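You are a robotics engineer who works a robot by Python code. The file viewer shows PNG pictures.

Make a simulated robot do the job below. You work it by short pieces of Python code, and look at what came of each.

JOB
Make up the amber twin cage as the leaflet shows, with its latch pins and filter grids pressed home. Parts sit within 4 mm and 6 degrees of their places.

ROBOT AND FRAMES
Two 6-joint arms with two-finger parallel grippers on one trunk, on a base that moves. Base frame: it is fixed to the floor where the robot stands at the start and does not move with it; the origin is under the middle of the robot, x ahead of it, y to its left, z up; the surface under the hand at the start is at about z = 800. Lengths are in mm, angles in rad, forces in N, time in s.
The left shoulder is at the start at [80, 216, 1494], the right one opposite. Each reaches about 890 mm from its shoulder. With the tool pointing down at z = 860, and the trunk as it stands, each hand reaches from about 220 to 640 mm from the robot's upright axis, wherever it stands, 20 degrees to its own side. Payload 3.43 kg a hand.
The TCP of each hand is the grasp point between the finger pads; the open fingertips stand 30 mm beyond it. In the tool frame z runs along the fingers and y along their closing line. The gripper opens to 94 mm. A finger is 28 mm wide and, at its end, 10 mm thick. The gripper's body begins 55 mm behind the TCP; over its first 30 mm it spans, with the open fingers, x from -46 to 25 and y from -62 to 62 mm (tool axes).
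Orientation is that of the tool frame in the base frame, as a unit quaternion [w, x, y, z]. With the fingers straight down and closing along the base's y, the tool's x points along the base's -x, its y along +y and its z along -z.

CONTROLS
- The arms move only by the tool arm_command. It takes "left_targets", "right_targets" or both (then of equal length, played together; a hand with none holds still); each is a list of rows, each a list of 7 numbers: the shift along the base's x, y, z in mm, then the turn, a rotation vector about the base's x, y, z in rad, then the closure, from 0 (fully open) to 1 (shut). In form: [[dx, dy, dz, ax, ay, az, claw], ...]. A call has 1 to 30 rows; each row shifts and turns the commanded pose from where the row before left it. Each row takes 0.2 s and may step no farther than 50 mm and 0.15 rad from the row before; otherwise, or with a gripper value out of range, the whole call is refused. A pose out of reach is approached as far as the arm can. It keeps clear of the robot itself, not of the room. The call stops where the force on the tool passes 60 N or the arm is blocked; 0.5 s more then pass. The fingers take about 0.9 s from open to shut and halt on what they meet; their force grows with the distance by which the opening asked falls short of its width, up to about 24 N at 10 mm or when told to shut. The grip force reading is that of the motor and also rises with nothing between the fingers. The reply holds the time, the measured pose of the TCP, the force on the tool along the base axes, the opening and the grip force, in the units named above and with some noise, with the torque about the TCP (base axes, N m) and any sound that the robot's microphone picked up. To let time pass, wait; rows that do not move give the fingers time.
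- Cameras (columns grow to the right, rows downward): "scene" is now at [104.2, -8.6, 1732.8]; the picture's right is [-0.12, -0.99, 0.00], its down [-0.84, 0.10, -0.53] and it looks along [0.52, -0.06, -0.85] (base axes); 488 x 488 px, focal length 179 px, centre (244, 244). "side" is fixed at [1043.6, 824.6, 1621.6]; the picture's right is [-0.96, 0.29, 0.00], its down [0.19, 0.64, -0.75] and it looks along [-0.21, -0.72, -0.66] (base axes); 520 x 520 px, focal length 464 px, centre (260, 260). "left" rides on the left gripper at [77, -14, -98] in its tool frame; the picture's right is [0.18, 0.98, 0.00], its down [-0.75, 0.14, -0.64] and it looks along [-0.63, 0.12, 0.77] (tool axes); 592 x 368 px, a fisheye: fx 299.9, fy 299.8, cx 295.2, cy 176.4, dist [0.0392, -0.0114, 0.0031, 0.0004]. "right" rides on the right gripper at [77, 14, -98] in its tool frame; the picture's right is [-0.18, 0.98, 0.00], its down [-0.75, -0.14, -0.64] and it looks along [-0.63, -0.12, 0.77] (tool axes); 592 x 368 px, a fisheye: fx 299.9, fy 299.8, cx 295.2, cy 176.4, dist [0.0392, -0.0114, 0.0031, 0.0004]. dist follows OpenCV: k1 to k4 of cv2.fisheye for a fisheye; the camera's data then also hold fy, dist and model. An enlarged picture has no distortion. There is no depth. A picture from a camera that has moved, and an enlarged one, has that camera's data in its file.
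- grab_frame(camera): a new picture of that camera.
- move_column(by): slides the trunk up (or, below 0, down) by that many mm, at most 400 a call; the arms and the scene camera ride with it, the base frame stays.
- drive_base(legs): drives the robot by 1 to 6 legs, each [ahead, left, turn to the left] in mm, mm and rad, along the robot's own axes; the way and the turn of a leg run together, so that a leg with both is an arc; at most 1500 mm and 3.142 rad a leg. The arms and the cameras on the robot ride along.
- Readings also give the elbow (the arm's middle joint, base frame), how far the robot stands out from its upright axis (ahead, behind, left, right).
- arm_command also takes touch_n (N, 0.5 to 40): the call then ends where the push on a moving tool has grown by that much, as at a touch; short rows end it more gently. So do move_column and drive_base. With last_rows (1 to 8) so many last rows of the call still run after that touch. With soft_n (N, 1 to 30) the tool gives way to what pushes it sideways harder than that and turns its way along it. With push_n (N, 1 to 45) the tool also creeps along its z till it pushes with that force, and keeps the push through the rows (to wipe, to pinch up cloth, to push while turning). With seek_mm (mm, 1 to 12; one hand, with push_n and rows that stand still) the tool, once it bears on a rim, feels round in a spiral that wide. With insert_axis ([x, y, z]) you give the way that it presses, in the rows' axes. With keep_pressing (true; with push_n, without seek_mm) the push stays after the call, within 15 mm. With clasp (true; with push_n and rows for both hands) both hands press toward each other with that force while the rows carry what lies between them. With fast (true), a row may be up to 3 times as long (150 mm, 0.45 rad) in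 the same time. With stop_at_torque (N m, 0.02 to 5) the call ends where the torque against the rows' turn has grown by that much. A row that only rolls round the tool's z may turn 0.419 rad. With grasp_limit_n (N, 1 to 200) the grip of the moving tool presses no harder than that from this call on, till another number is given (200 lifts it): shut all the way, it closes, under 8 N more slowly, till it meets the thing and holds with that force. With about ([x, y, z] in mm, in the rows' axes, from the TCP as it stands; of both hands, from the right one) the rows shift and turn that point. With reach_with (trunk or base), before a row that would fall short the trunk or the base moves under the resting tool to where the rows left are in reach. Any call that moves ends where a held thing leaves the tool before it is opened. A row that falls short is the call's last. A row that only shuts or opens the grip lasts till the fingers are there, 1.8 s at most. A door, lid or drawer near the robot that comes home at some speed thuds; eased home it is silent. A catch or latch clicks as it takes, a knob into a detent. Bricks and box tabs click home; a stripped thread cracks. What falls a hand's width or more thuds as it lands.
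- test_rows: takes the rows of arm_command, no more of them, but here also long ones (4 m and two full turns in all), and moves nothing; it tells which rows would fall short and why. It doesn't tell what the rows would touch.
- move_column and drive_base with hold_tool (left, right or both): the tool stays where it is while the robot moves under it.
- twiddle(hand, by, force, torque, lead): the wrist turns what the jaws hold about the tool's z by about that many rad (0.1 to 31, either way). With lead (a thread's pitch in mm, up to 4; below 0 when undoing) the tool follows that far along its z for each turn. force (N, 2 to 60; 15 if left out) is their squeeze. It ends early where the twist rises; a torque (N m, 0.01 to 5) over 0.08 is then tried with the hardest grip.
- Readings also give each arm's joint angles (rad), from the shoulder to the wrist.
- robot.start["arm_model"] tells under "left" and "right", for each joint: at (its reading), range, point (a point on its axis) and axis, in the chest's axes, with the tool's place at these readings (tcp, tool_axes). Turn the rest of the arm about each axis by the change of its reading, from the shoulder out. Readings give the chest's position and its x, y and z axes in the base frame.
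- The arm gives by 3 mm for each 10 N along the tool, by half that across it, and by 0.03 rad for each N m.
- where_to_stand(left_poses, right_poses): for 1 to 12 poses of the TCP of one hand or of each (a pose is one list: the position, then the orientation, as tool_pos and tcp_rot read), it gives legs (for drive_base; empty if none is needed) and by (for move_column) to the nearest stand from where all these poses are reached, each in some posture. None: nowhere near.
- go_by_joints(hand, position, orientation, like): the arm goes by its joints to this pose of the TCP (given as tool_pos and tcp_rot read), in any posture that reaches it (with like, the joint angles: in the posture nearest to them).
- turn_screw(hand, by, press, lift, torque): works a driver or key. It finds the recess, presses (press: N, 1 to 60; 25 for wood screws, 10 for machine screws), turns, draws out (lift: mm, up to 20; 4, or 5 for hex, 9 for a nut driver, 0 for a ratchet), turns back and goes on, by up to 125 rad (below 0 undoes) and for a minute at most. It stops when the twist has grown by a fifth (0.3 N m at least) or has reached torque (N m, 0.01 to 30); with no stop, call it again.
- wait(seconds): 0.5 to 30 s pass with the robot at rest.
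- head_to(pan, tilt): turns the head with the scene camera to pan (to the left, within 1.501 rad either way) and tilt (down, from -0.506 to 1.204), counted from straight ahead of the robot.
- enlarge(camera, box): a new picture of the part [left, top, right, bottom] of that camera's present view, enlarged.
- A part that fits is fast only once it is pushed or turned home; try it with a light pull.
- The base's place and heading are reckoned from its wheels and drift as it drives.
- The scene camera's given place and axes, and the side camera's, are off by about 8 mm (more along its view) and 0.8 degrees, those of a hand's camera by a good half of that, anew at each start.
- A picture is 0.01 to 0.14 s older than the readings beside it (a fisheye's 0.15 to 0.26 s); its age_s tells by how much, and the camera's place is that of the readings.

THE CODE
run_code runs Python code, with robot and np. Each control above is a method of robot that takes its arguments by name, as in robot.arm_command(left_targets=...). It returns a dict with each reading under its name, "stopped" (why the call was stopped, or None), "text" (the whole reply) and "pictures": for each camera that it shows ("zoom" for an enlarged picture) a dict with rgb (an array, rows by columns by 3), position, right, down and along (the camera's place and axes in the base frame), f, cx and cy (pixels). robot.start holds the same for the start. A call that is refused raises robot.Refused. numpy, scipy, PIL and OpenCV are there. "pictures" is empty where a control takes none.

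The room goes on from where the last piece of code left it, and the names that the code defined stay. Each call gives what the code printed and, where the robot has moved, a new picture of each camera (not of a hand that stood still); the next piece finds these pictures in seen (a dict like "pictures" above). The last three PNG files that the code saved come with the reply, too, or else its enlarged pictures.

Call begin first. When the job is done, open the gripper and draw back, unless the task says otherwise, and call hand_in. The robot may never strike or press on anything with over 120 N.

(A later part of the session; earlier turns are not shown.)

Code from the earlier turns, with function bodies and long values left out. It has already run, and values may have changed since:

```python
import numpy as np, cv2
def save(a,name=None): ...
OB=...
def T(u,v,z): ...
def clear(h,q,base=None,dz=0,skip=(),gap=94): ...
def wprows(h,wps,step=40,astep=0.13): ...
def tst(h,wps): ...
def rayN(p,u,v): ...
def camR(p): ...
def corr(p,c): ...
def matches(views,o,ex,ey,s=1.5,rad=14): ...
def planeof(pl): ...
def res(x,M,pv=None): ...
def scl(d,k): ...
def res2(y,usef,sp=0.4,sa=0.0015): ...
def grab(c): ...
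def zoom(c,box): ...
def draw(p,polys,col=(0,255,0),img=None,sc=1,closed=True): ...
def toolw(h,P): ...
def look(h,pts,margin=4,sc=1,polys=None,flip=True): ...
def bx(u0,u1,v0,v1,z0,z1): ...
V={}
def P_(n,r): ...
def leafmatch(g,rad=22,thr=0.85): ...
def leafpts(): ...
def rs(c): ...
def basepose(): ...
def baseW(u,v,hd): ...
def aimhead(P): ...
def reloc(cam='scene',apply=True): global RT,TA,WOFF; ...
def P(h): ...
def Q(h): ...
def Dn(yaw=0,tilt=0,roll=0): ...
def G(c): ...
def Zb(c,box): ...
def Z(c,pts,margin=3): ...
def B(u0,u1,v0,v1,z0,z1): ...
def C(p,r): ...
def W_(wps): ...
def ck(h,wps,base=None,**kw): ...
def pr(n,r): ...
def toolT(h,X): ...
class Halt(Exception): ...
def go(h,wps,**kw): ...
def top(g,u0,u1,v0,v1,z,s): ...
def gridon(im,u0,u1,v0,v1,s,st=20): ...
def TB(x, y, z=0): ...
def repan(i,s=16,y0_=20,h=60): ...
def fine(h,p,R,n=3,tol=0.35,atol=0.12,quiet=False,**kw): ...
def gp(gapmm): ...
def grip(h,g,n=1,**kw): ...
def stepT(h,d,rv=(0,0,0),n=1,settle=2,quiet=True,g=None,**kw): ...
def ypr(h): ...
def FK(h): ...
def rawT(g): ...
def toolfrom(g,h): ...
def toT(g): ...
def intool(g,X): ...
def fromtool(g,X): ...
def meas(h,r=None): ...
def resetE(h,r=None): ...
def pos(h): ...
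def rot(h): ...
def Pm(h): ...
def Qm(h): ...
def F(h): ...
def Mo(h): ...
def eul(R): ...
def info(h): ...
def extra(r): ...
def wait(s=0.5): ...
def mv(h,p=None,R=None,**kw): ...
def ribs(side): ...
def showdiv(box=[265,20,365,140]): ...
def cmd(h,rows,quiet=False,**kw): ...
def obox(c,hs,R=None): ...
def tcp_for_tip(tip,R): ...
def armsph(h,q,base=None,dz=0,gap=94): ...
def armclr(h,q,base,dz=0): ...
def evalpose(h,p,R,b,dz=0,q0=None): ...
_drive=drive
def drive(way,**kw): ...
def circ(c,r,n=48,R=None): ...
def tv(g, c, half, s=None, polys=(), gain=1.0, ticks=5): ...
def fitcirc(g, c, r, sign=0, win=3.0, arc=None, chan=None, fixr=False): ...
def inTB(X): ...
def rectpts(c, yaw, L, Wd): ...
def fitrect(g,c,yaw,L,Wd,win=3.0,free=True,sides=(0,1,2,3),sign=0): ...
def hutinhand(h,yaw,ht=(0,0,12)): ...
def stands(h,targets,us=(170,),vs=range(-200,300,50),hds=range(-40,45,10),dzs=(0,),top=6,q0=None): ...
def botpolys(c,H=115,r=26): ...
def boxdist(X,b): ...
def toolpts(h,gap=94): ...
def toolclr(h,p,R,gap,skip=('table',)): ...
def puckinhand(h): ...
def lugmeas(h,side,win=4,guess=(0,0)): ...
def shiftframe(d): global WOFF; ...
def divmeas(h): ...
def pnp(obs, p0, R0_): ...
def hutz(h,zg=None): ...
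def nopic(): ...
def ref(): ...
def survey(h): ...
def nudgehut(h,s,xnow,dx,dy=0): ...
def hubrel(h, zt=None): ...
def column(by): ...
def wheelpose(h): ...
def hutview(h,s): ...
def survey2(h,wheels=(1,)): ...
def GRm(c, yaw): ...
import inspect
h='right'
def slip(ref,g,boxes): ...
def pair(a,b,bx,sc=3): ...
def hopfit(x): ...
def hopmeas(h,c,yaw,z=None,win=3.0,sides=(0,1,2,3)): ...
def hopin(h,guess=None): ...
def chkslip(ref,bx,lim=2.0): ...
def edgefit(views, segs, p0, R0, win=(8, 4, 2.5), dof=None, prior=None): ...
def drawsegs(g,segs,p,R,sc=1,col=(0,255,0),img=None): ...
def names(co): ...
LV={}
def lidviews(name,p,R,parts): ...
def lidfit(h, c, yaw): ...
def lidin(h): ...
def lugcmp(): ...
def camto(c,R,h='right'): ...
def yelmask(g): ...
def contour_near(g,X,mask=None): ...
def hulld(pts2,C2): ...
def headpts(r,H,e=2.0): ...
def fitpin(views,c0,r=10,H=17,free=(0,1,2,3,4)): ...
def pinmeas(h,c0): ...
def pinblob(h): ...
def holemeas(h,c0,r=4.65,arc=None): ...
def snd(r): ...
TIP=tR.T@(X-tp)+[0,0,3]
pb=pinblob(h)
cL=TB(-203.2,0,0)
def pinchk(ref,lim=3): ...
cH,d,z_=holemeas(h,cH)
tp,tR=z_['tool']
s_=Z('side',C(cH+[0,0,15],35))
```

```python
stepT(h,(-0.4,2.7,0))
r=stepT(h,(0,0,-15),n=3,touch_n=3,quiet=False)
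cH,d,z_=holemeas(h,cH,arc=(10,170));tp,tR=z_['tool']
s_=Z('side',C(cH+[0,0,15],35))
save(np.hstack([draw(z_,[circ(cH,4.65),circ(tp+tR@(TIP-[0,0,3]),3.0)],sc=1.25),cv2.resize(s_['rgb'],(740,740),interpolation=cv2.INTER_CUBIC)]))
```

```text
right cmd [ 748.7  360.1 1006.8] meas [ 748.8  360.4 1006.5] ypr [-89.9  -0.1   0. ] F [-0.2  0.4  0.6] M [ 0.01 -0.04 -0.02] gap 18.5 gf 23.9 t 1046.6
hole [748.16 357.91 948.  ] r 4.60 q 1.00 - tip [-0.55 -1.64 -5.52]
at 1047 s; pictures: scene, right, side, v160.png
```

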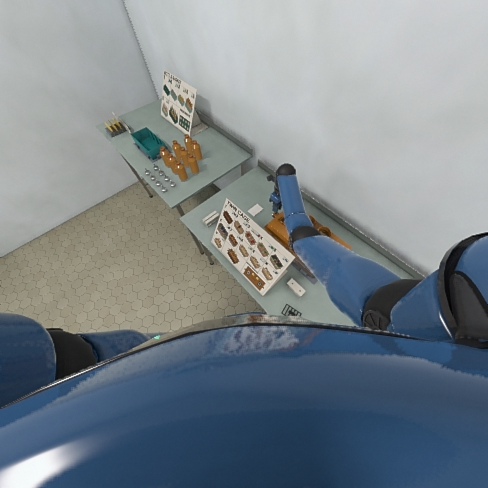

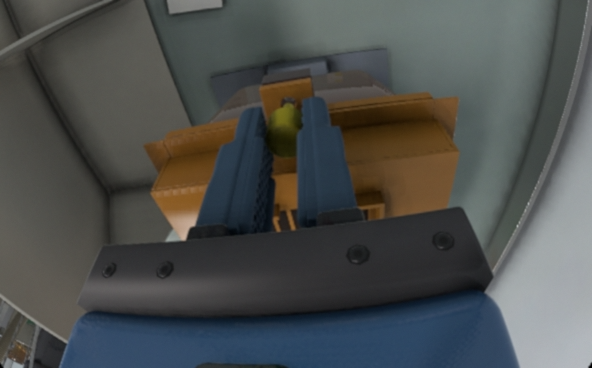

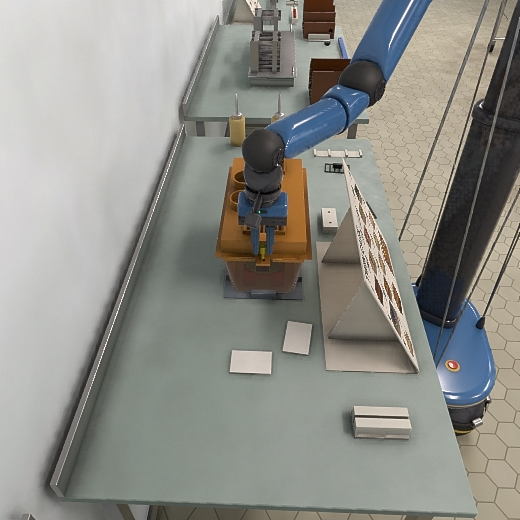

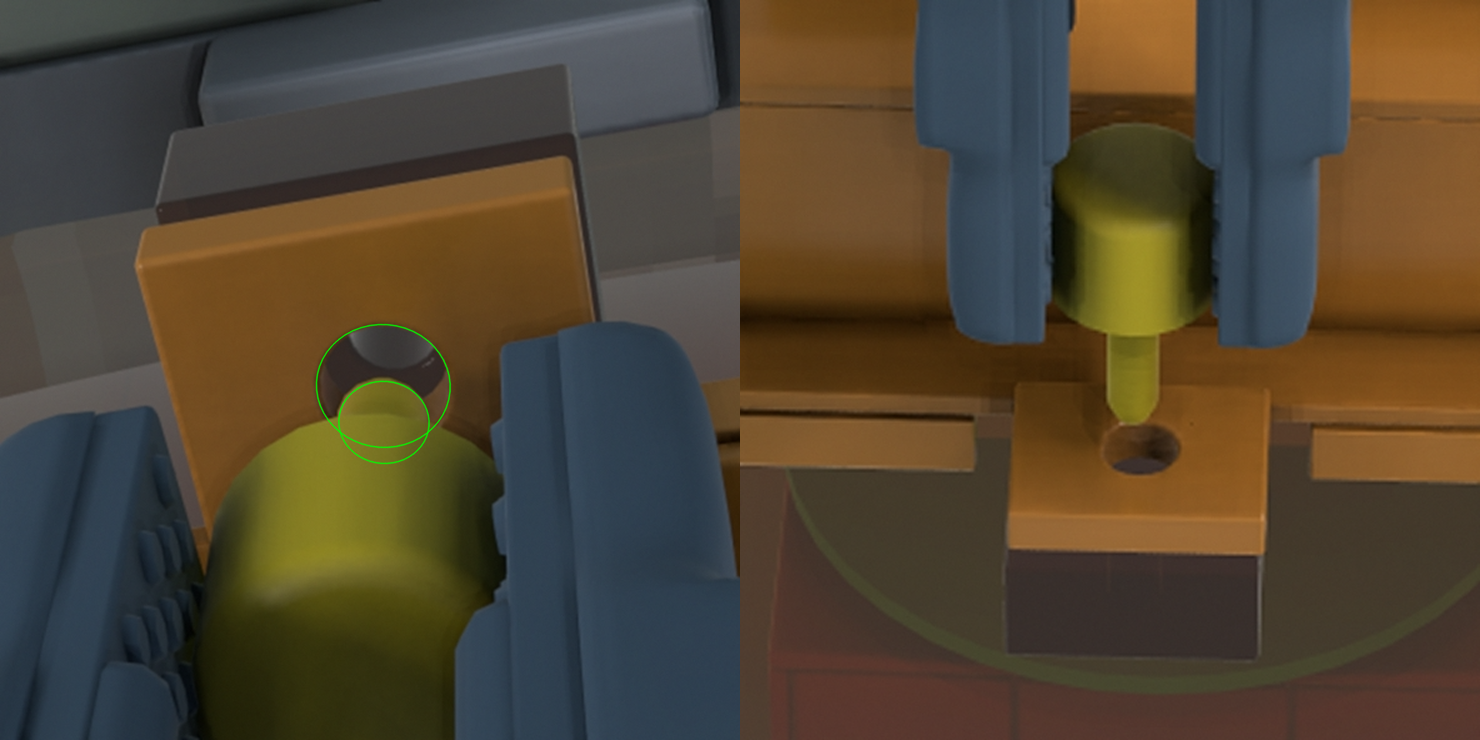

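```python
stepT(h,(-0.5,-1.4,0))
heard=[]
for i in range(26):
    zz_=Pm(h)[2];f=F(h);dz=-2.5 if zz_>996 else(-1.5 if f[2]<5 else -1.0)
    lat=np.where(np.abs(f[:2])>1.6,np.clip(f[:2]*0.15,-0.5,0.5),0)
    r=stepT(h,(lat[0],lat[1],dz),n=1,settle=2)
    if 'heard' in r['text']: heard.append(Pm(h)[2])
    print(i,P(h).round(1),Pm(h).round(1),F(h).round(1),Mo(h).round(2))
    if r['stopped'] or F(h)[2]>17 or (F(h)[2]>7 and Pm(h)[2]>987): break
print(heard)
s_=Z('side',C(cH+[0,0,15],35));save(cv2.resize(s_['rgb'],(740,740),interpolation=cv2.INTER_CUBIC))
```

```text
0 [ 748.6  358.6 1004.4] [ 749.6  358.2 1004.7] [-0.3  0.   0.3] [-0.01 -0.   -0.01]
1 [ 748.7  358.8 1002. ] [ 749.2  359.5 1002.3] [-0.1 -0.4  0.1] [ 0.04  0.   -0.01]
2 [748.6 358.9 999.7] [ 748.4  359.2 1000.5] [0.9 0.2 0.4] [0.02 0.02 0.  ]
3 [748.7 358.9 997.6] [748.8 358.8 998.6] [ 0.9 -0.  -0.5] [ 0.02 -0.    0.03]
4 [749.  359.2 995. ] [749.9 360.3 994.9] [-0.5  0.3 -0.5] [ 0.03 -0.02 -0.02]
5 [749.  359.2 993.5] [748.6 358.2 993.7] [-0.2 -0.8  0. ] [-0.01 -0.03  0.02]
6 [749.  359.2 992. ] [748.1 358.8 992.9] [ 1.3 -1.3  1.8] [-0.07 -0.07 -0.01]
7 [749.  359.2 990.5] [749.8 358.8 990.7] [-0.2 -1.5  4. ] [-0.11 -0.05  0.01]
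8 [749.  359.2 989. ] [749.1 358.6 990.9] [ 2.5 -1.2  3.5] [-0.08 -0.13  0.  ]
9 [749.4 359.2 987.5] [749.2 359.4 988.5] [ 1.8 -1.3  2.5] [ 0.   -0.07  0.03]
10 [749.6 359.2 986. ] [749.3 358.7 987.3] [-0.5 -0.9  2.5] [-0.09  0.    0.01]
11 [749.6 359.2 984.5] [749.4 358.8 984.8] [ 0.4 -2.4  4. ] [-0.07 -0.03 -0.01]
12 [749.6 358.9 983. ] [748.7 358.2 985.5] [ 0.1 -2.2  6.1] [-0.03 -0.07  0.01]
13 [749.6 358.6 982. ] [748.7 358.9 983.5] [ 0.4 -1.1  6.4] [ 0.02 -0.02 -0.01]
14 [749.6 358.6 981. ] [748.7 358.9 983.1] [-1.1 -0.2  8.2] [-0.   -0.03  0.  ]
15 [749.6 358.6 980. ] [749.2 358.5 983.6] [ 0.9 -1.2  9.7] [-0.03 -0.01  0.  ]
16 [749.6 358.6 979. ] [749.2 358.5 983.5] [-0.  -0.9  9.4] [-0.01 -0.   -0.01]
17 [749.6 358.6 978. ] [749.2 358.1 982.4] [ 0.8 -0.9 10.6] [-0.02 -0.01  0.  ]
18 [749.6 358.6 977. ] [749.2 358.1 982.3] [-0.1 -1.7 10.9] [-0.04 -0.04  0.02]
19 [749.6 358.3 976. ] [748.5 359.  980.4] [ 0.1 -1.6  7.7] [ 0.    0.   -0.02]
  | heard: snap
20 [749.6 358.3 975. ] [748.6 358.7 979.6] [ 0.4 -0.1  9. ] [ 0.01 -0.04  0.01]
21 [749.6 358.3 974. ] [749.  357.7 978.5] [-1.2 -2.3  8.6] [-0.03  0.01 -0.03]
22 [749.6 357.9 973. ] [749.  357.7 978.3] [-1.1 -1.4 10.5] [-0.06  0.05  0.02]
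23 [749.6 357.9 972. ] [749.  357.7 978.3] [-0.6 -2.9 11.9] [-0.03  0.07  0.03]
24 [749.6 357.5 971. ] [749.1 357.7 978.2] [-1.5 -4.  13.3] [0.   0.06 0.01]
25 [749.6 357.  970. ] [749.2 359.4 978.1] [-1.3 -1.3 15. ] [ 0.03  0.08 -0.04]
[np.float64(979.6234924576537)]
at 1066 s; pictures: scene, right, side, v161.png
```

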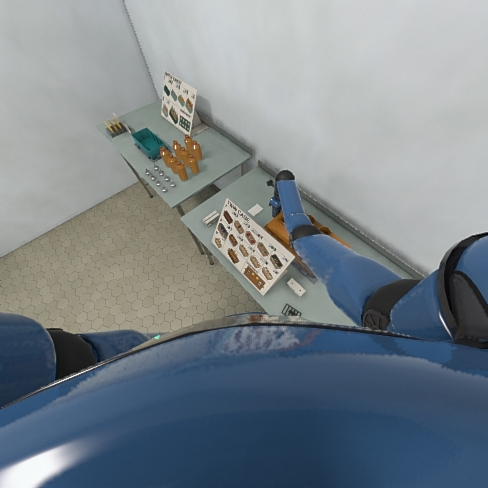

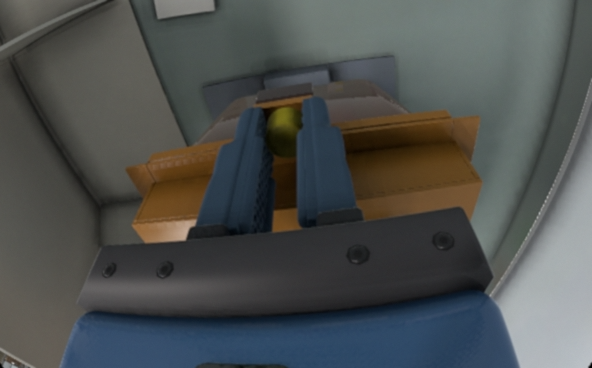

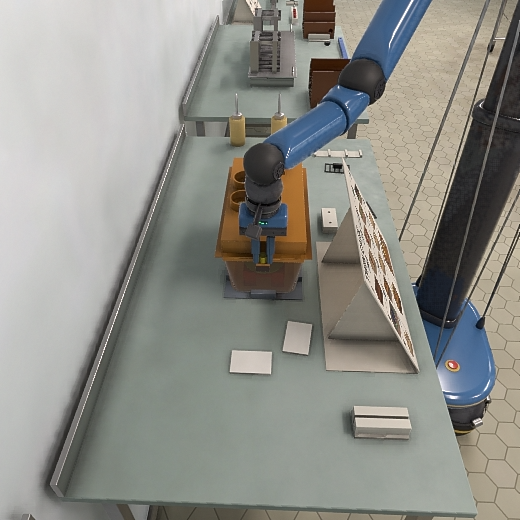

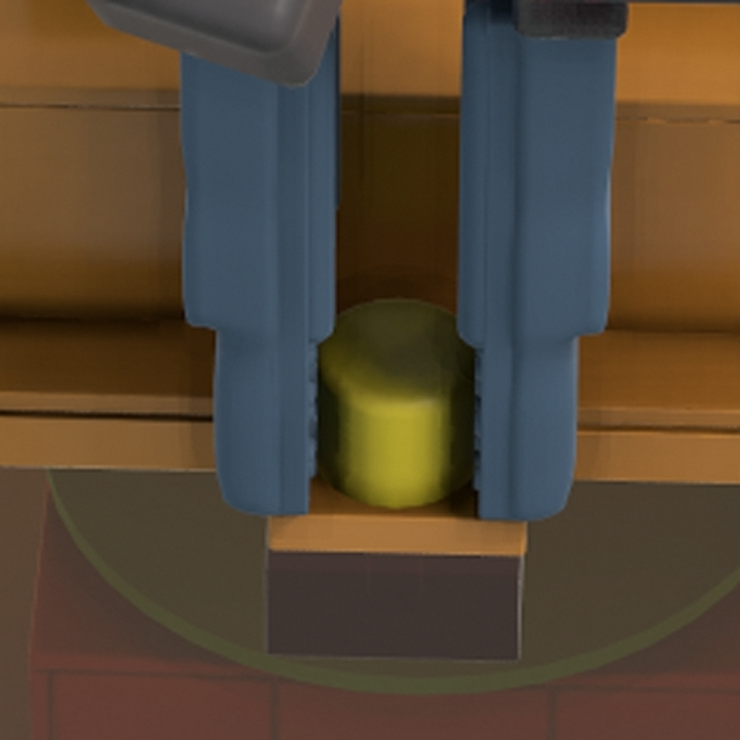

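```python
zb=Pm(h)[2]
stepT(h,(-0.3,0.6,zb-P(h)[2]-1),n=3,quiet=False)
for i in range(6):
    r=stepT(h,(0,0,0.8),n=1,settle=3)
    print(i,P(h).round(1),Pm(h).round(1),F(h).round(1))
    if r['stopped'] or F(h)[2]<-2.8: break
stepT(h,(0,0,zb-P(h)[2]-0.5),n=2,quiet=False)
grip(h,gp(26));grip(h,gp(34),2)
stepT(h,(0,0,32),n=3,quiet=False)
OB['pinL']=('c',np.array([749,358.]),10.5,945,967)
s_=Z('side',C(cH+[0,0,10],28));z_=Z(h,C(cH+[0,0,8],22))
save(np.hstack([cv2.resize(x['rgb'],(740,740),interpolation=cv2.INTER_CUBIC) for x in(z_,s_)]))
print(fitpin([z_],(749,358,964),r=9.8,H=18.5,free=(0,1,3,4)))
```

```text
right cmd [749.4 357.8 977.6] meas [749.8 358.3 979.1] ypr [-89.8   0.1   0.1] F [2.  0.4 2. ] M [ 0.08 -0.04  0.02] gap 18.5 gf 24.4 t 1066.8
0 [749.4 357.8 978.4] [749.8 358.4 979.2] [1.  1.4 1.3]
1 [749.4 357.8 979.2] [749.7 358.3 979.2] [1.9 0.8 0.6]
2 [749.4 357.8 980. ] [749.8 358.3 979.2] [ 1.7  1.7 -0.7]
3 [749.4 357.8 980.8] [749.8 358.4 979.2] [ 0.9  0.9 -3.5]
right cmd [749.4 357.8 977.6] meas [748.9 357.3 977.8] ypr [-90.   -0.1   0.1] F [ 1.1 -0.9  2.6] M [ 0.01 -0.03 -0.01] gap 18.5 gf 24.0 t 1071.3
right cmd [749.4 357.8 977.6] meas [748.3 359.2 976.2] ypr [-90.1  -0.1   0.1] F [0.2 0.7 0.6] M [-0.   -0.03 -0.13] gap 29.9 gf 8.5 t 1072.1
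right cmd [749.4 357.8 977.6] meas [748.6 358.6 977. ] ypr [-90.2  -0.1   0.1] F [-0.5 -0.3 -0.1] M [-0.   -0.02  0.01] gap 34.1 gf 0.0 t 1073.3
right cmd [ 749.5  357.2 1009.1] meas [ 749.8  355.3 1007.9] ypr [-90.1  -0.1   0.1] F [-0.  -0.9 -0.2] M [ 0.04 -0.01  0.01] gap 34.1 gf 0.1 t 1074.4
(array([749.799, 356.211, 964.   ,   9.99 ,  17.629]), 0.9858490566037735)
at 1074 s; pictures: scene, right, side, v162.png
```

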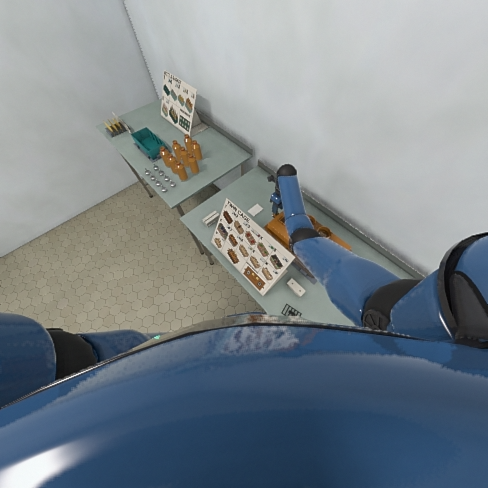

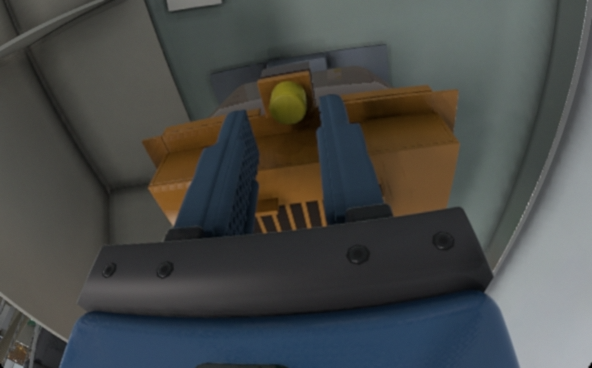

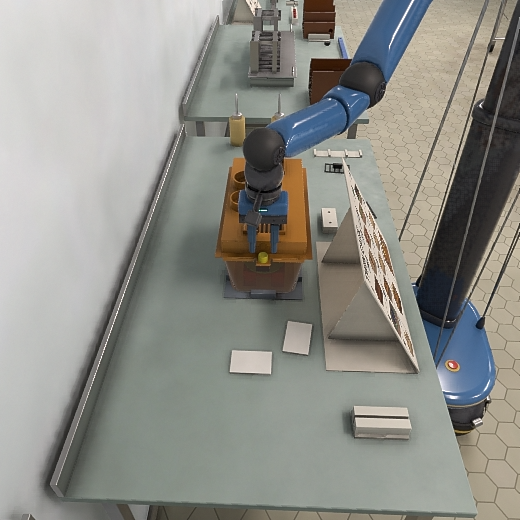

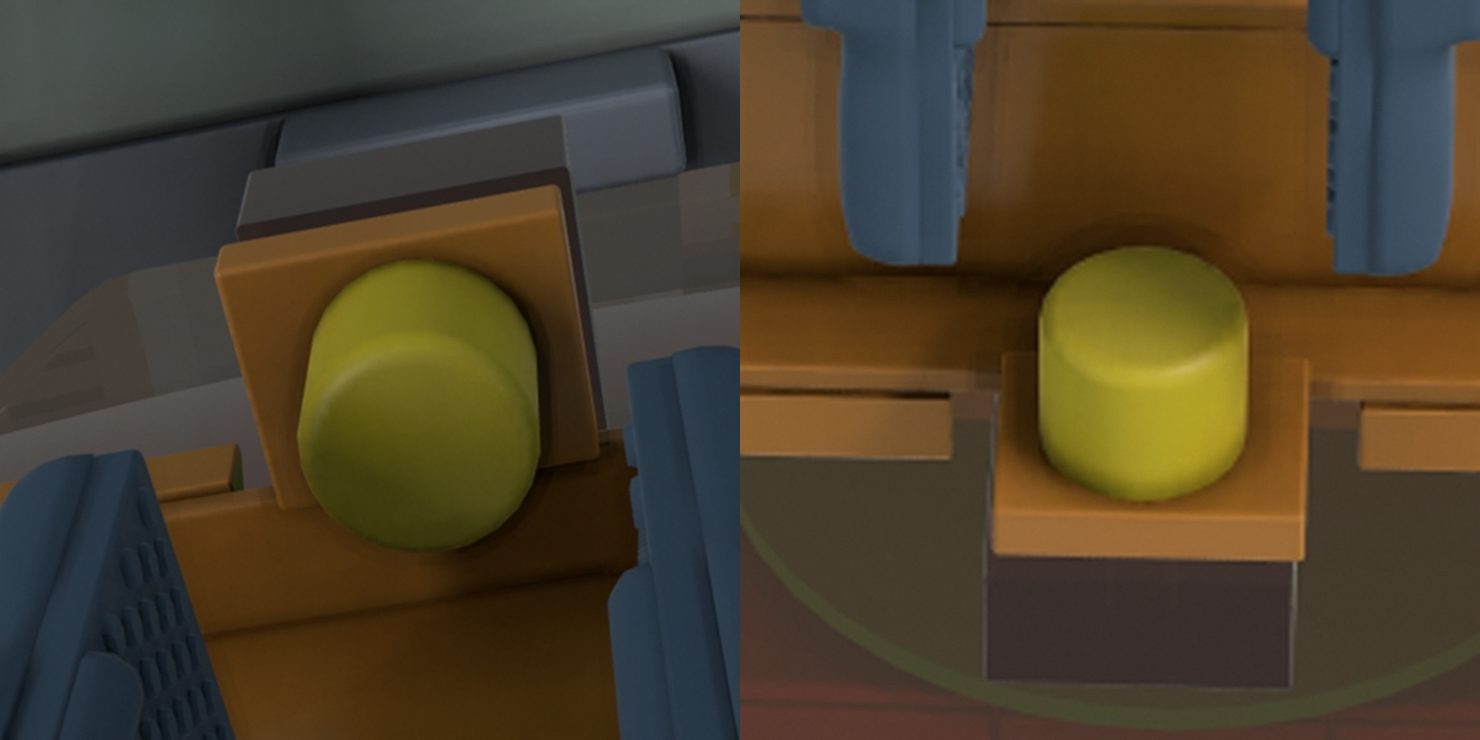

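```python
s0=Z('side',C(cH+[0,0,10],28))['rgb']
grip(h,gp(4),2)
stepT(h,(0,2.0,0))
r=stepT(h,(0,0,-16),n=6,touch_n=4,quiet=False)
for i in range(8):
    r=stepT(h,(0,0,-1.2),n=1,settle=2)
    print(i,P(h).round(1),Pm(h).round(1),F(h).round(1))
    if r['stopped'] or F(h)[2]>16: break
stepT(h,(0,0,35),n=4,quiet=False)
s1=Z('side',C(cH+[0,0,10],28))['rgb']
save(np.hstack([cv2.resize(x,(740,740),interpolation=cv2.INTER_CUBIC) for x in(s0,s1)]))
```

```text
right cmd [ 749.5  357.2 1009.1] meas [ 750.1  355.7 1008.2] ypr [-90.1  -0.1   0. ] F [-0.  -0.9  0.6] M [0.03 0.01 0.01] gap 3.9 gf 0.1 t 1075.8
right cmd [749.1 359.3 993.1] meas [747.7 359.7 992.9] ypr [-90.1  -0.1   0. ] F [0.2 0.6 0.5] M [-0.   -0.02  0.  ] gap 3.9 gf 0.5 t 1078.6
0 [749.1 359.3 991.9] [747.9 359.4 992.8] [-1.7  0.2  4.7]
1 [749.1 359.3 990.7] [747.9 359.  992.7] [-2.5 -0.9  6.2]
2 [749.1 359.3 989.5] [747.8 358.9 992.5] [-1.7 -1.   8.3]
3 [749.1 359.3 988.3] [747.7 358.7 992.5] [-2.7 -0.4 10. ]
4 [749.1 359.3 987.1] [748.1 359.3 992.6] [-2.9 -1.8 12.2]
5 [749.1 359.3 985.9] [748.1 359.2 992.6] [-3.3 -2.1 15.1]
6 [749.1 359.3 984.7] [748.1 359.3 992.6] [-3.1 -1.4 14.6]
7 [749.1 359.3 983.5] [748.1 359.3 992.6] [-3.7 -3.3 20.5]
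right cmd [ 749.1  358.9 1018.6] meas [ 749.3  357.6 1018.8] ypr [-90.2  -0.1   0.1] F [-0.3 -0.4  0.1] M [ 0.03 -0.   -0.03] gap 3.9 gf 0.0 t 1085.9
at 1086 s; pictures: scene, right, side, v163.png
```

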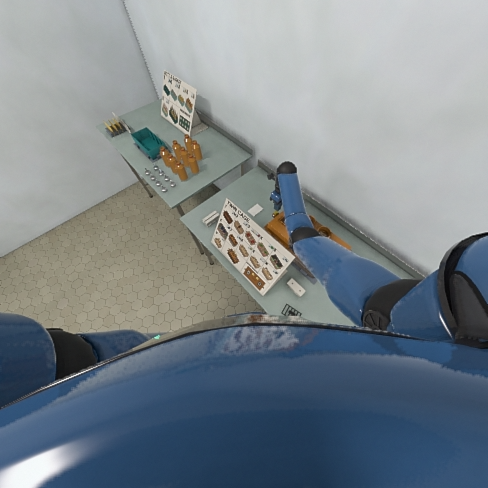

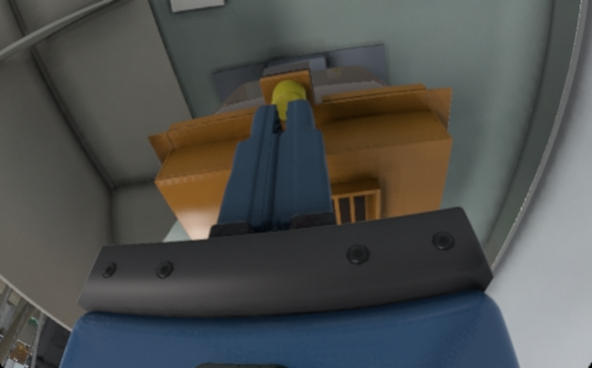

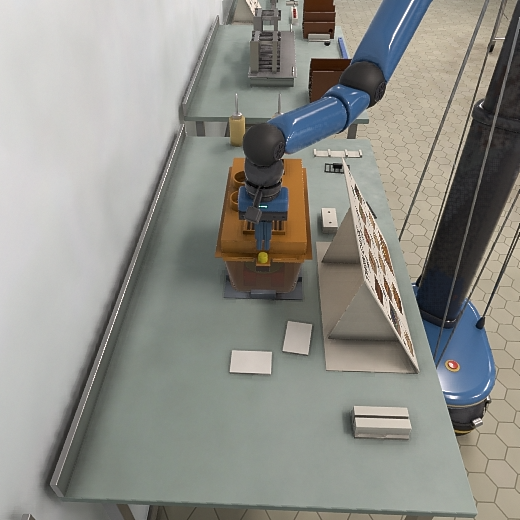

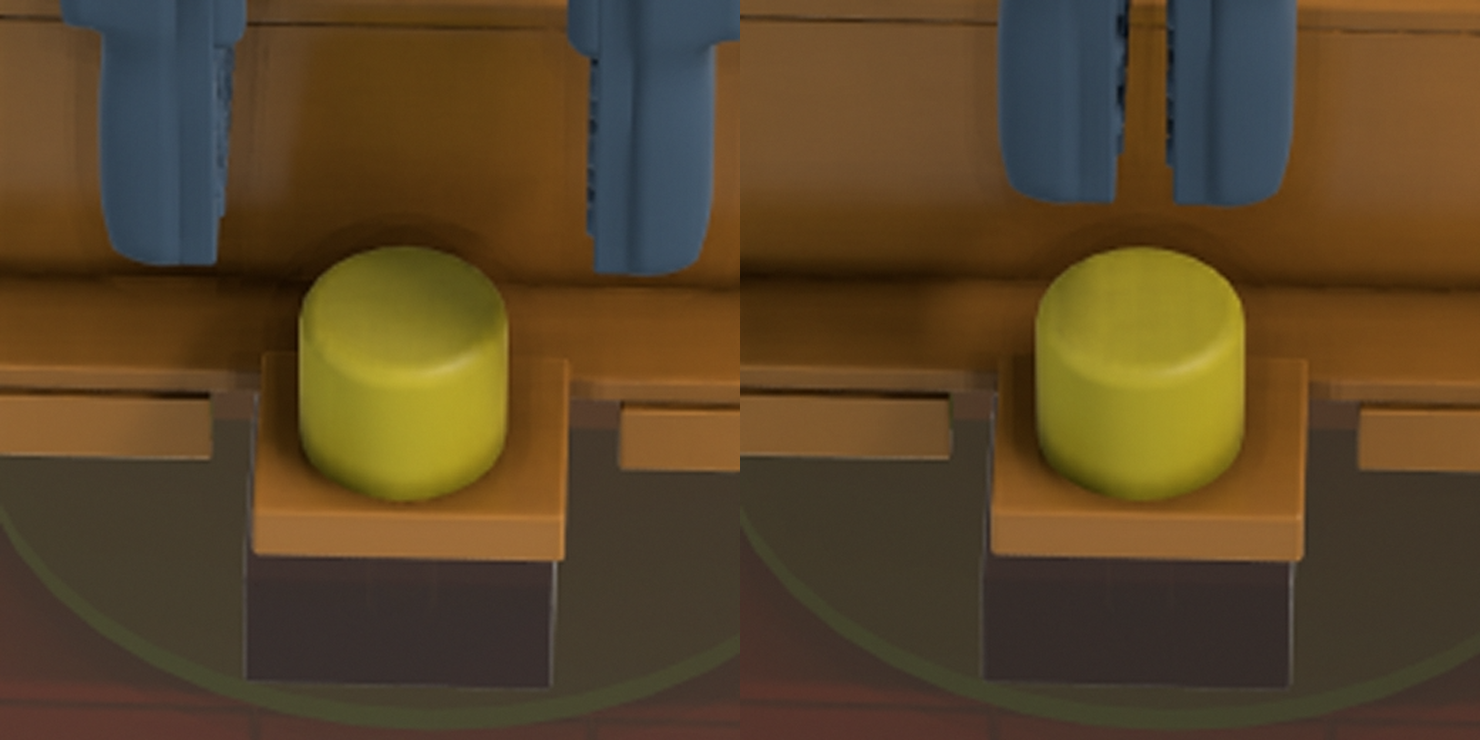

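```python
s_=Z('side',B(620,830,400,560,801,806));save(cv2.resize(s_['rgb'],None,fx=2,fy=2,interpolation=cv2.INTER_CUBIC));V['side_pads']=s_
FL=TB(-125,0,41.3);FR=TB(125,0,41.3);print(FL,FR)
print('right, pads+left frame');_=stands('right',[((770,520,832),Dn(0)),((670,452,832),Dn(-90)),((FL[0],FL[1],1012),Dn(0)),((FL[0],FL[1],1040),Dn(0))],us=(168,),vs=range(150,700,50),hds=range(0,70,10),dzs=(0,),top=5)
print('left, all');_=stands('left',[((770,520,832),Dn(0)),((670,452,832),Dn(-90)),((FL[0],FL[1],1040),Dn(0)),((FR[0],FR[1],1012),Dn(0))],us=(168,),vs=range(100,600,50),hds=range(-60,10,10),dzs=(0,),top=5)
print('right, pad A');_=stands('right',[((770,520,832),Dn(0)),((FL[0],FL[1],1040),Dn(0)),((FR[0],FR[1],1012),Dn(0))],us=(168,),vs=range(150,700,50),hds=range(0,70,10),dzs=(0,),top=5)
```

```text
[749.26  280.296 980.   ] [747.34   30.304 980.   ]
right, pads+left frame
(-1, 168, 600, 20, 0, ['0.77/-1'])
(-3, 168, 500, 30, 0, ['0.77/-3'])
(-5, 168, 650, 20, 0, ['0.77/-5'])
(-8, 168, 450, 40, 0, ['0.74/-8'])
(-9, 168, 350, 60, 0, ['0.72/-9'])
left, all
(-1, 168, 200, -30, 0, ['0.78/-1'])
(-1, 168, 250, -20, 0, ['0.77/-1'])
(-2, 168, 200, -40, 0, ['0.70/-2'])
(-3, 168, 250, -60, 0, ['0.27/-3'])
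(-5, 168, 300, -20, 0, ['0.77/-5'])
right, pad A
(16, 168, 600, 10, 0, ['0.35/37', '0.11/63', '0.47/111'])
(8, 168, 550, 20, 0, ['0.67/8', '0.05/52', '0.33/81'])
(7, 168, 500, 20, 0, ['0.48/28', '0.05/51', '0.26/66'])
(3, 168, 450, 30, 0, ['0.66/13', '0.02/45', '0.20/52'])
(0, 168, 350, 40, 0, ['0.49/35', '0.00/42', '0.13/38'])
at 1086 s; pictures: v164.png
```

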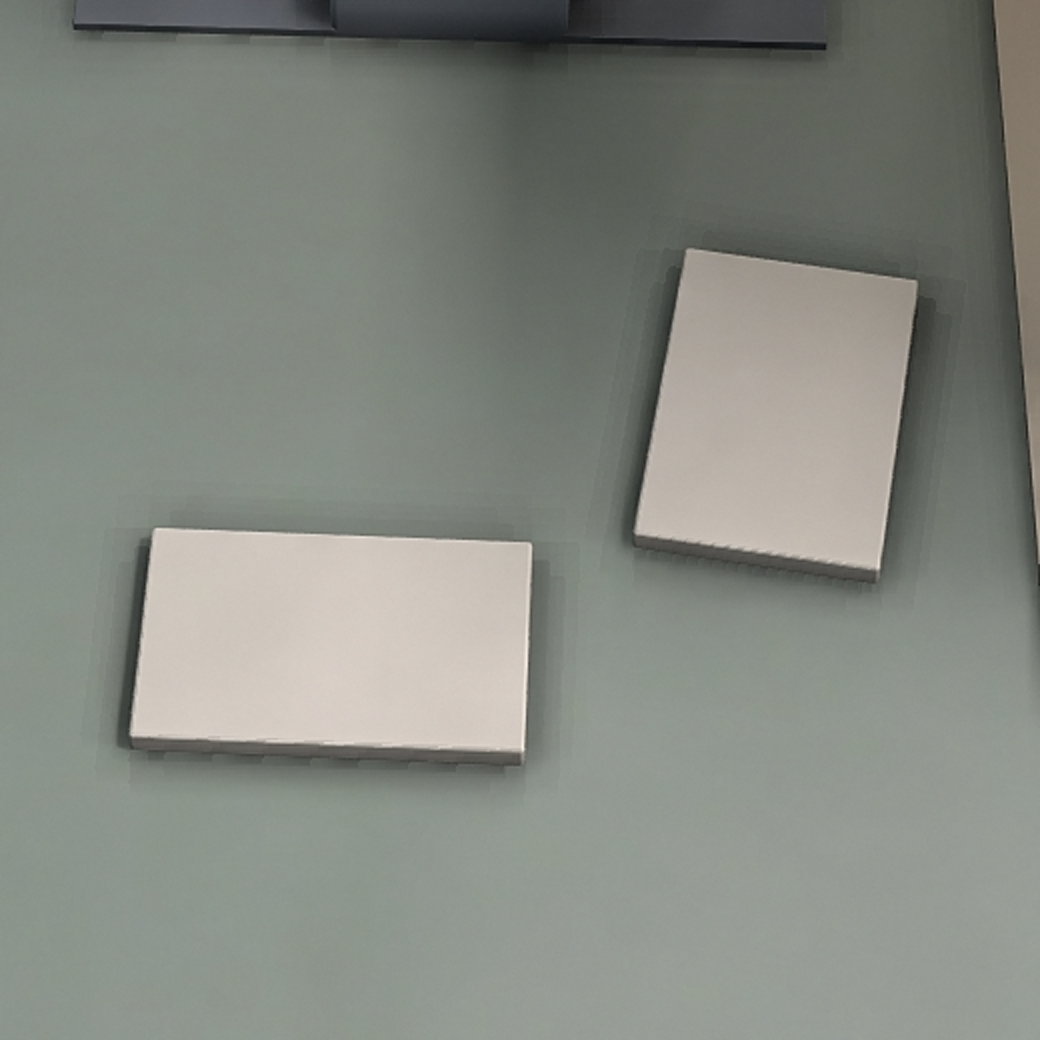

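```python
for nm,tg in(('A',((770,520,831),Dn(0))),('B',((670,452,831),Dn(-95))),('AB',None)):
    for hh in('right','left'):
        print(nm,hh)
        T_=[tg] if tg else[((770,520,831),Dn(0)),((670,452,831),Dn(-95))]
        _=stands(hh,T_,us=(168,100),vs=range(100,900,50),hds=range(-10,80,10) if hh=='right' else range(-70,20,10),dzs=(0,),top=4)
```

```text
A right
(54, 168, 850, 50, 0, ['0.42/54'])
(49, 100, 800, 50, 0, ['0.41/49'])
(44, 100, 800, 40, 0, ['0.37/44'])
(39, 168, 200, 70, 0, ['0.51/39'])
A left
(72, 168, 800, -60, 0, ['0.48/80'])
(70, 168, 750, -50, 0, ['0.47/76'])
(63, 168, 800, -70, 0, ['0.75/63'])
(62, 168, 850, -70, 0, ['0.41/84'])
B right
(-3, 100, 850, 60, 0, ['0.01/-3'])
(-7, 168, 100, 60, 0, ['0.39/-7'])
(-7, 168, 400, 0, 0, ['0.34/-7'])
(-9, 100, 100, 70, 0, ['0.53/-9'])
B left
(-2, 168, 850, -70, 0, ['0.61/-2'])
(-5, 168, 800, -60, 0, ['0.67/-5'])
(-9, 168, 750, -50, 0, ['0.70/-9'])
(-10, 168, 500, 0, 0, ['0.39/-10'])
AB right
(0, 100, 500, 50, 0, ['0.76/-0'])
(-1, 168, 600, 20, 0, ['0.76/-1'])
(-1, 168, 750, 40, 0, ['0.71/-1'])
(-1, 100, 650, 60, 0, ['0.62/-1'])
AB left
(-1, 168, 200, -30, 0, ['0.78/-1'])
(-1, 168, 250, -20, 0, ['0.76/-1'])
(-1, 100, 350, -60, 0, ['0.53/-1'])
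(-1, 100, 350, -50, 0, ['0.77/-1'])
at 1086 s; pictures: none, as the robot has not moved
```

```python
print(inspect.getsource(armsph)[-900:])
RB=Dn(-8,-25);pB=np.array([670,452,802.])-30*RB[:,2]+[0,0,6];print(pB,RB[:,2])
_=stands('right',[((770,520,831),Dn(0)),(pB,RB)],us=(168,),vs=range(100,650,25),hds=range(0,85,5),dzs=(0,-20),top=10)
```

```text
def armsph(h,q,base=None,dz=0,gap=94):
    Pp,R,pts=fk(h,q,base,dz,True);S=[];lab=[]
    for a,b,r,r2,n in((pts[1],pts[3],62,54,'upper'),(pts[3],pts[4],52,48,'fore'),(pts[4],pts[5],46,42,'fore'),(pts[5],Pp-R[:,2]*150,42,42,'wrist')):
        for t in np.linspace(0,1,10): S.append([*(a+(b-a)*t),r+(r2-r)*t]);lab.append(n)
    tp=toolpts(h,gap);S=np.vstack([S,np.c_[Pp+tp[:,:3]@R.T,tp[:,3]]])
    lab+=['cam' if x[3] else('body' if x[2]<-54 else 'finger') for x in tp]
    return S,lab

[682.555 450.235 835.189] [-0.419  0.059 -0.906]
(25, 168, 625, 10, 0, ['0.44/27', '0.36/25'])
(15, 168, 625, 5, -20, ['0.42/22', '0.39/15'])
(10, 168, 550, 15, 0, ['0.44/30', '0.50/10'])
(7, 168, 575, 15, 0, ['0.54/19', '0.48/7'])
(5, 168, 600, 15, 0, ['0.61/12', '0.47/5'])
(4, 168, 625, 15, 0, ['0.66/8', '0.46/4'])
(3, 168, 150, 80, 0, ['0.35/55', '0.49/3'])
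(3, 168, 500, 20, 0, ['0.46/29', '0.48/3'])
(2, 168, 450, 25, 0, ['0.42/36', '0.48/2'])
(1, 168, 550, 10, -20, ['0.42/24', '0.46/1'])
at 1086 s; pictures: none, as the robot has not moved
```

```python
for tl in(-32,-40):
    RB=Dn(-8,tl);pB=np.array([670,452,802.])-30*RB[:,2]+[0,0,14*np.sin(np.radians(-tl))];print(tl,pB)
    o=stands('right',[((770,520,831),Dn(0)),(pB,RB)],us=(168,),vs=range(100,525,25),hds=range(15,85,5),dzs=(0,7),top=6)
    b=o[0][1:4];q,e,m,c=evalpose(h,pB,RB,b,o[0][4]);print(q.round(2),clear(h,q,baseW(*b),o[0][4],skip=('table',)))
```

```text
-32 [685.743 449.787 834.86 ]
(41, 168, 325, 45, 7, ['0.43/46', '0.37/41'])
(39, 168, 200, 70, 7, ['0.41/51', '0.46/39'])
(39, 168, 300, 50, 7, ['0.46/43', '0.44/39'])
(38, 168, 150, 80, 0, ['0.35/55', '0.45/38'])
(37, 168, 225, 65, 7, ['0.46/47', '0.49/37'])
(37, 168, 275, 55, 7, ['0.48/43', '0.48/37'])
[ 0.33  0.56  0.    0.4   0.31 -1.45  0.49] (9, 'lugL', 'body')
-40 [689.096 449.316 833.98 ]
(2, 168, 250, 75, 0, ['0.76/2', '0.39/35'])
(0, 168, 275, 70, 0, ['0.75/0', '0.40/34'])
(0, 168, 275, 75, 7, ['0.76/0', '0.39/36'])
(-1, 168, 300, 65, 0, ['0.75/-1'])
(-1, 168, 300, 70, 7, ['0.76/-1'])
(-2, 168, 325, 60, 0, ['0.75/-2'])
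[ 0.95  0.53  0.    0.42  0.31 -1.59  0.4 ] (10, 'lugL', 'body')
at 1086 s; pictures: none, as the robot has not moved
```

```python
grip(h,gp(72))
go(h,[((760,385,1045),Dn(-90)),((790,330,1060),Dn(0))],gap=72,verbose=True)
column(6)
drive([(168,300,50)])
try:
    aimhead(T(490,330,930));reloc()
except Exception as e: print('reloc',e)
print(P(h))
go(h,[((790,560,1000),Dn(0)),((770,522,900),Dn(0))],gap=72,verbose=True)
zA=Z(h,B(715,825,480,560,801,808));save(zA['rgb'])
```

```text
right cmd [ 749.1  358.9 1018.6] meas [ 749.1  358.8 1017.4] ypr [-90.2  -0.1   0. ] F [ 0.6 -0.3 -0.6] M [ 0.03 -0.01 -0.02] gap 71.8 gf 0.1 t 1087.2
[ 760.  385. 1045.] err 0.0 mar 0.35 [ 0.05  0.75  0.    0.9   0.   -1.65  2.47] clr (31, 'lid', 'finger')
[ 790.  330. 1060.] err 0.0 mar 0.24 [ 0.15  0.67  0.    1.1   0.   -1.77  0.79] clr (30, 'frL', 'finger')
right cmd [ 789.9  330.  1059.4] meas [ 789.6  329.8 1057.8] ypr [ 0.1  0.2 -0. ] F [ 0.6 -0.5 -0.3] M [-0.02 -0.01  0.  ] gap 71.8 gf 0.1 t 1090.5
chest z 1503.7 [-837.0, 3.0]
legs [[0.0, 0.0, -0.07], [247.7, 205.82, 0.0]] clear (33, 'sockL', 'finger', 'right')
stopped: None base [172.6 300.4  49.6]
reloc n 55 shift [-1.8 -0.7] deg -0.25 res 0.05
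base [174.8 299.8  49.9]
[ 821.96   598.754 1065.214]
[ 790.  560. 1000.] err 0.0 mar 0.25 [ 0.17  0.49  0.    1.2   0.   -1.7   0.7 ] clr (76, 'leaf', 'fore')
[770. 522. 900.] err 0.0 mar 0.37 [ 0.2   0.4   0.    1.04  0.   -1.44  0.67] clr (29, 'leaf', 'fore')
right cmd [769.7 523.  900.7] meas [769.4 523.9 901.4] ypr [ 0.2 -0.1 -0. ] F [-0.1 -0.7 -0.4] M [-0.01 -0.01  0.01] gap 71.8 gf 0.2 t 1099.5
at 1100 s; pictures: scene, right, left, side, v165.png
```

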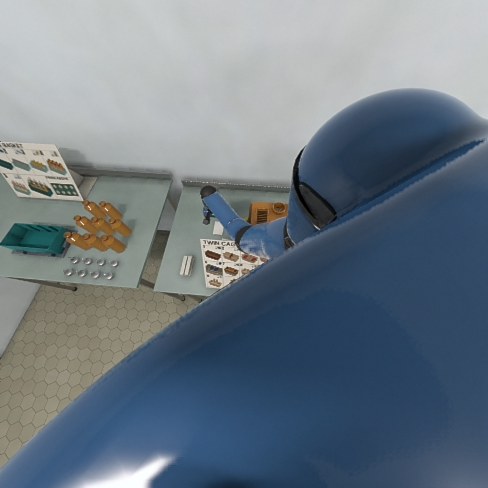

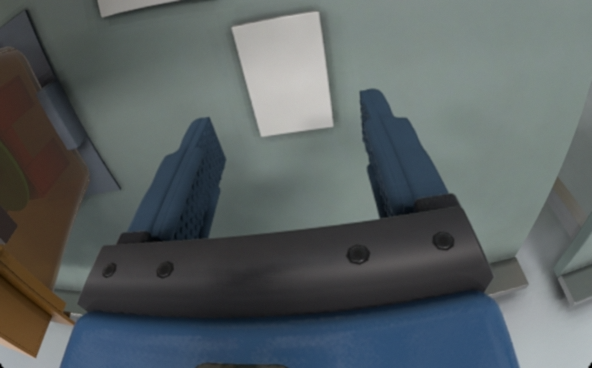

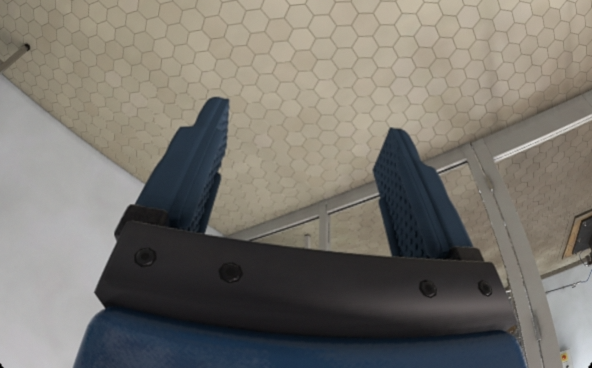

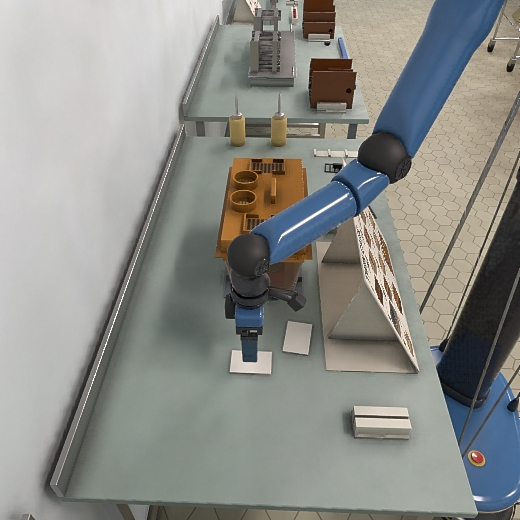

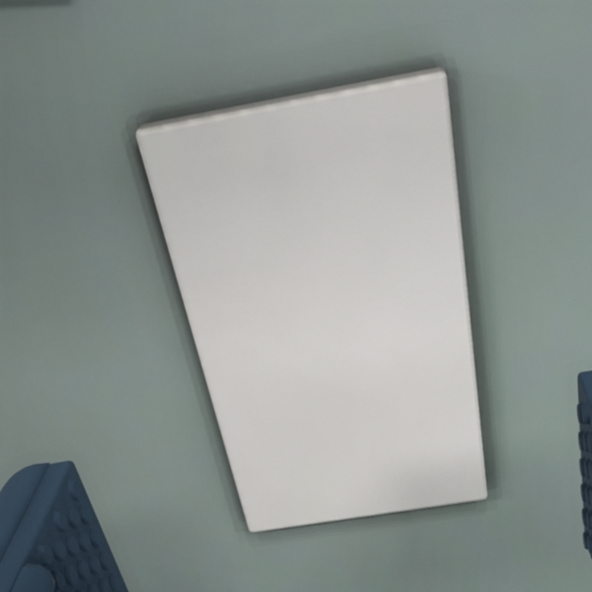

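```python
def padmeas(h,c,yaw,L=84,W=54,win=3.0,sides=(0,1,2,3),name='pad',sign=0):
    z_=Z(h,np.array(rectpts(c,yaw,L+16,W+16)))
    f=fitrect(z_,c,yaw,L,W,win=win,free=False,sides=sides,sign=sign);f=fitrect(z_,f[0],f[1],L,W,win=1.2,sides=sides,sign=sign)
    tp,tR=z_['tool'];d=f[0]-tp;dy=(f[1]-eul(tR)[0]+90)%180-90
    print(name,f[0].round(2),'yaw %.2f L %.1f W %.1f q %.2f'%f[1:],'| -TCP',d.round(2),'dyaw %.2f'%dy)
    return f,d,dy,z_
f,d,dy,z_=padmeas(h,(770,520,806.5),0,win=5,sign=-1)
print(ck(h,[((f[0][0],f[0][1],860),Dn(f[1])),((f[0][0],f[0][1],831),Dn(f[1]))],gap=72,skip=('table',)))
stepT(h,(d[0],d[1],-45),rv=(0,0,dy),n=4,quiet=False)
f,d,dy,z_=padmeas(h,f[0],f[1],win=2,sign=-1)
save(draw(z_,[rectpts(f[0],f[1],f[2],f[3])],sc=1.3))
```

```text
pad [770.04 519.89 806.5 ] yaw -1.16 L 84.6 W 53.9 q 0.95 | -TCP [  1.    -3.95 -95.24] dyaw -1.26
[770. 520. 860.] err 0.0 mar 0.65 [ 0.21  0.45  0.    0.83  0.   -1.28  0.68] clr (26, 'leaf', 'fore')
[770. 520. 831.] err 0.0 mar 0.55 [ 0.21  0.53  0.    0.59  0.   -1.11  0.68] clr (34, 'leaf', 'fore')
True
right cmd [770.5 519.6 855.2] meas [770.1 520.8 854.1] ypr [-1.4  0.1 -0.2] F [-0.7 -0.2  0.1] M [ 0.03 -0.01 -0.05] gap 71.8 gf 0.1 t 1100.8
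pad [769.68 522.43 806.5 ] yaw -1.05 L 84.9 W 55.2 q 1.00 | -TCP [ -0.39   1.44 -47.11] dyaw 0.30
at 1101 s; pictures: scene, right, side, v166.png
```

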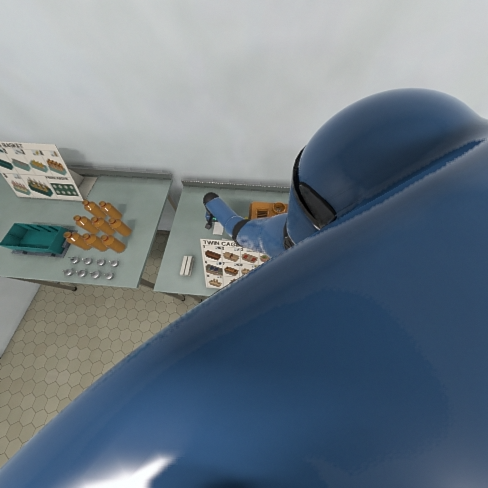

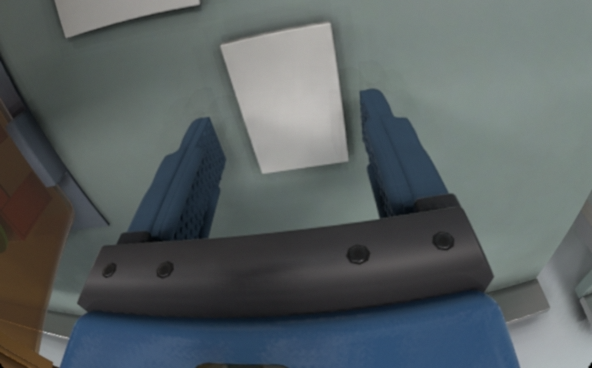

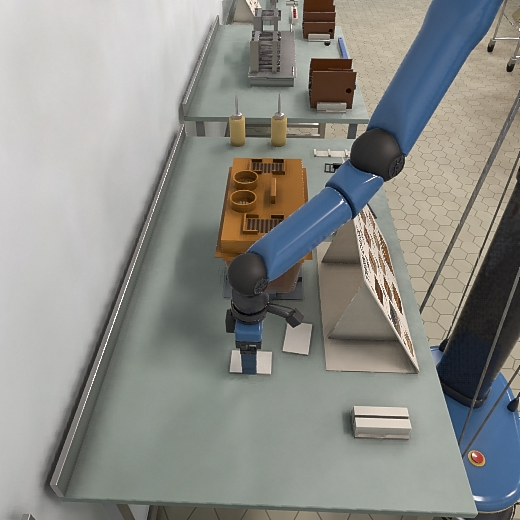

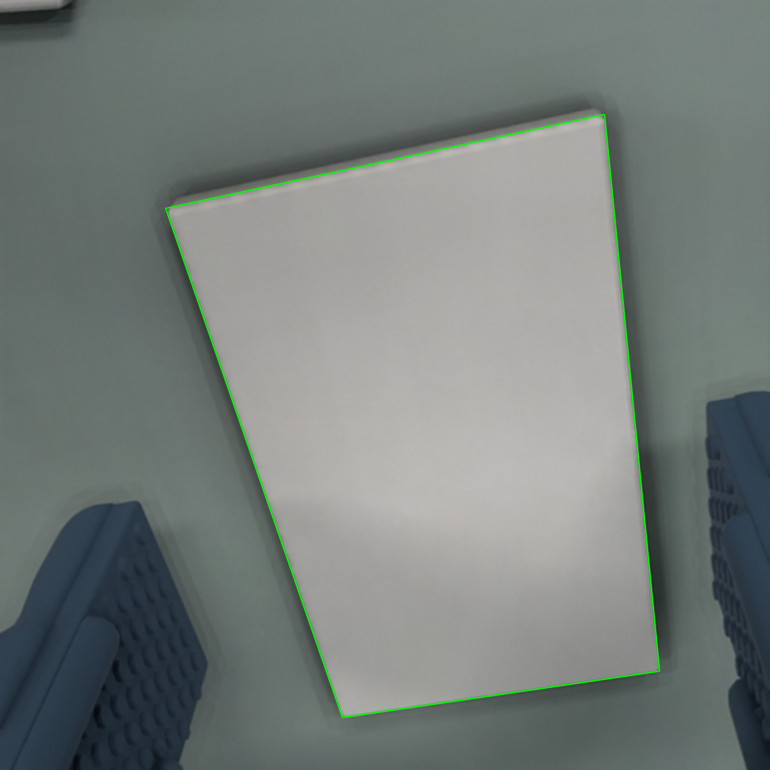

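```python
c0=np.array([705.1,-238.5,859.0])
save(np.hstack([tv(LV[k]['nfr'],c0,50,s=7) for k in 'DE']))
s_=Z('side',C(Pm(h)+[0,36,-20],26));save(cv2.resize(s_['rgb'],None,fx=1.5,fy=1.5,interpolation=cv2.INTER_CUBIC))
print(s_['f'],np.linalg.norm(s_['position']-(Pm(h)+[0,46,-28])))
```

```text
6708.2 965.1630568524984
at 1101 s; pictures: v167.png, v168.png
```

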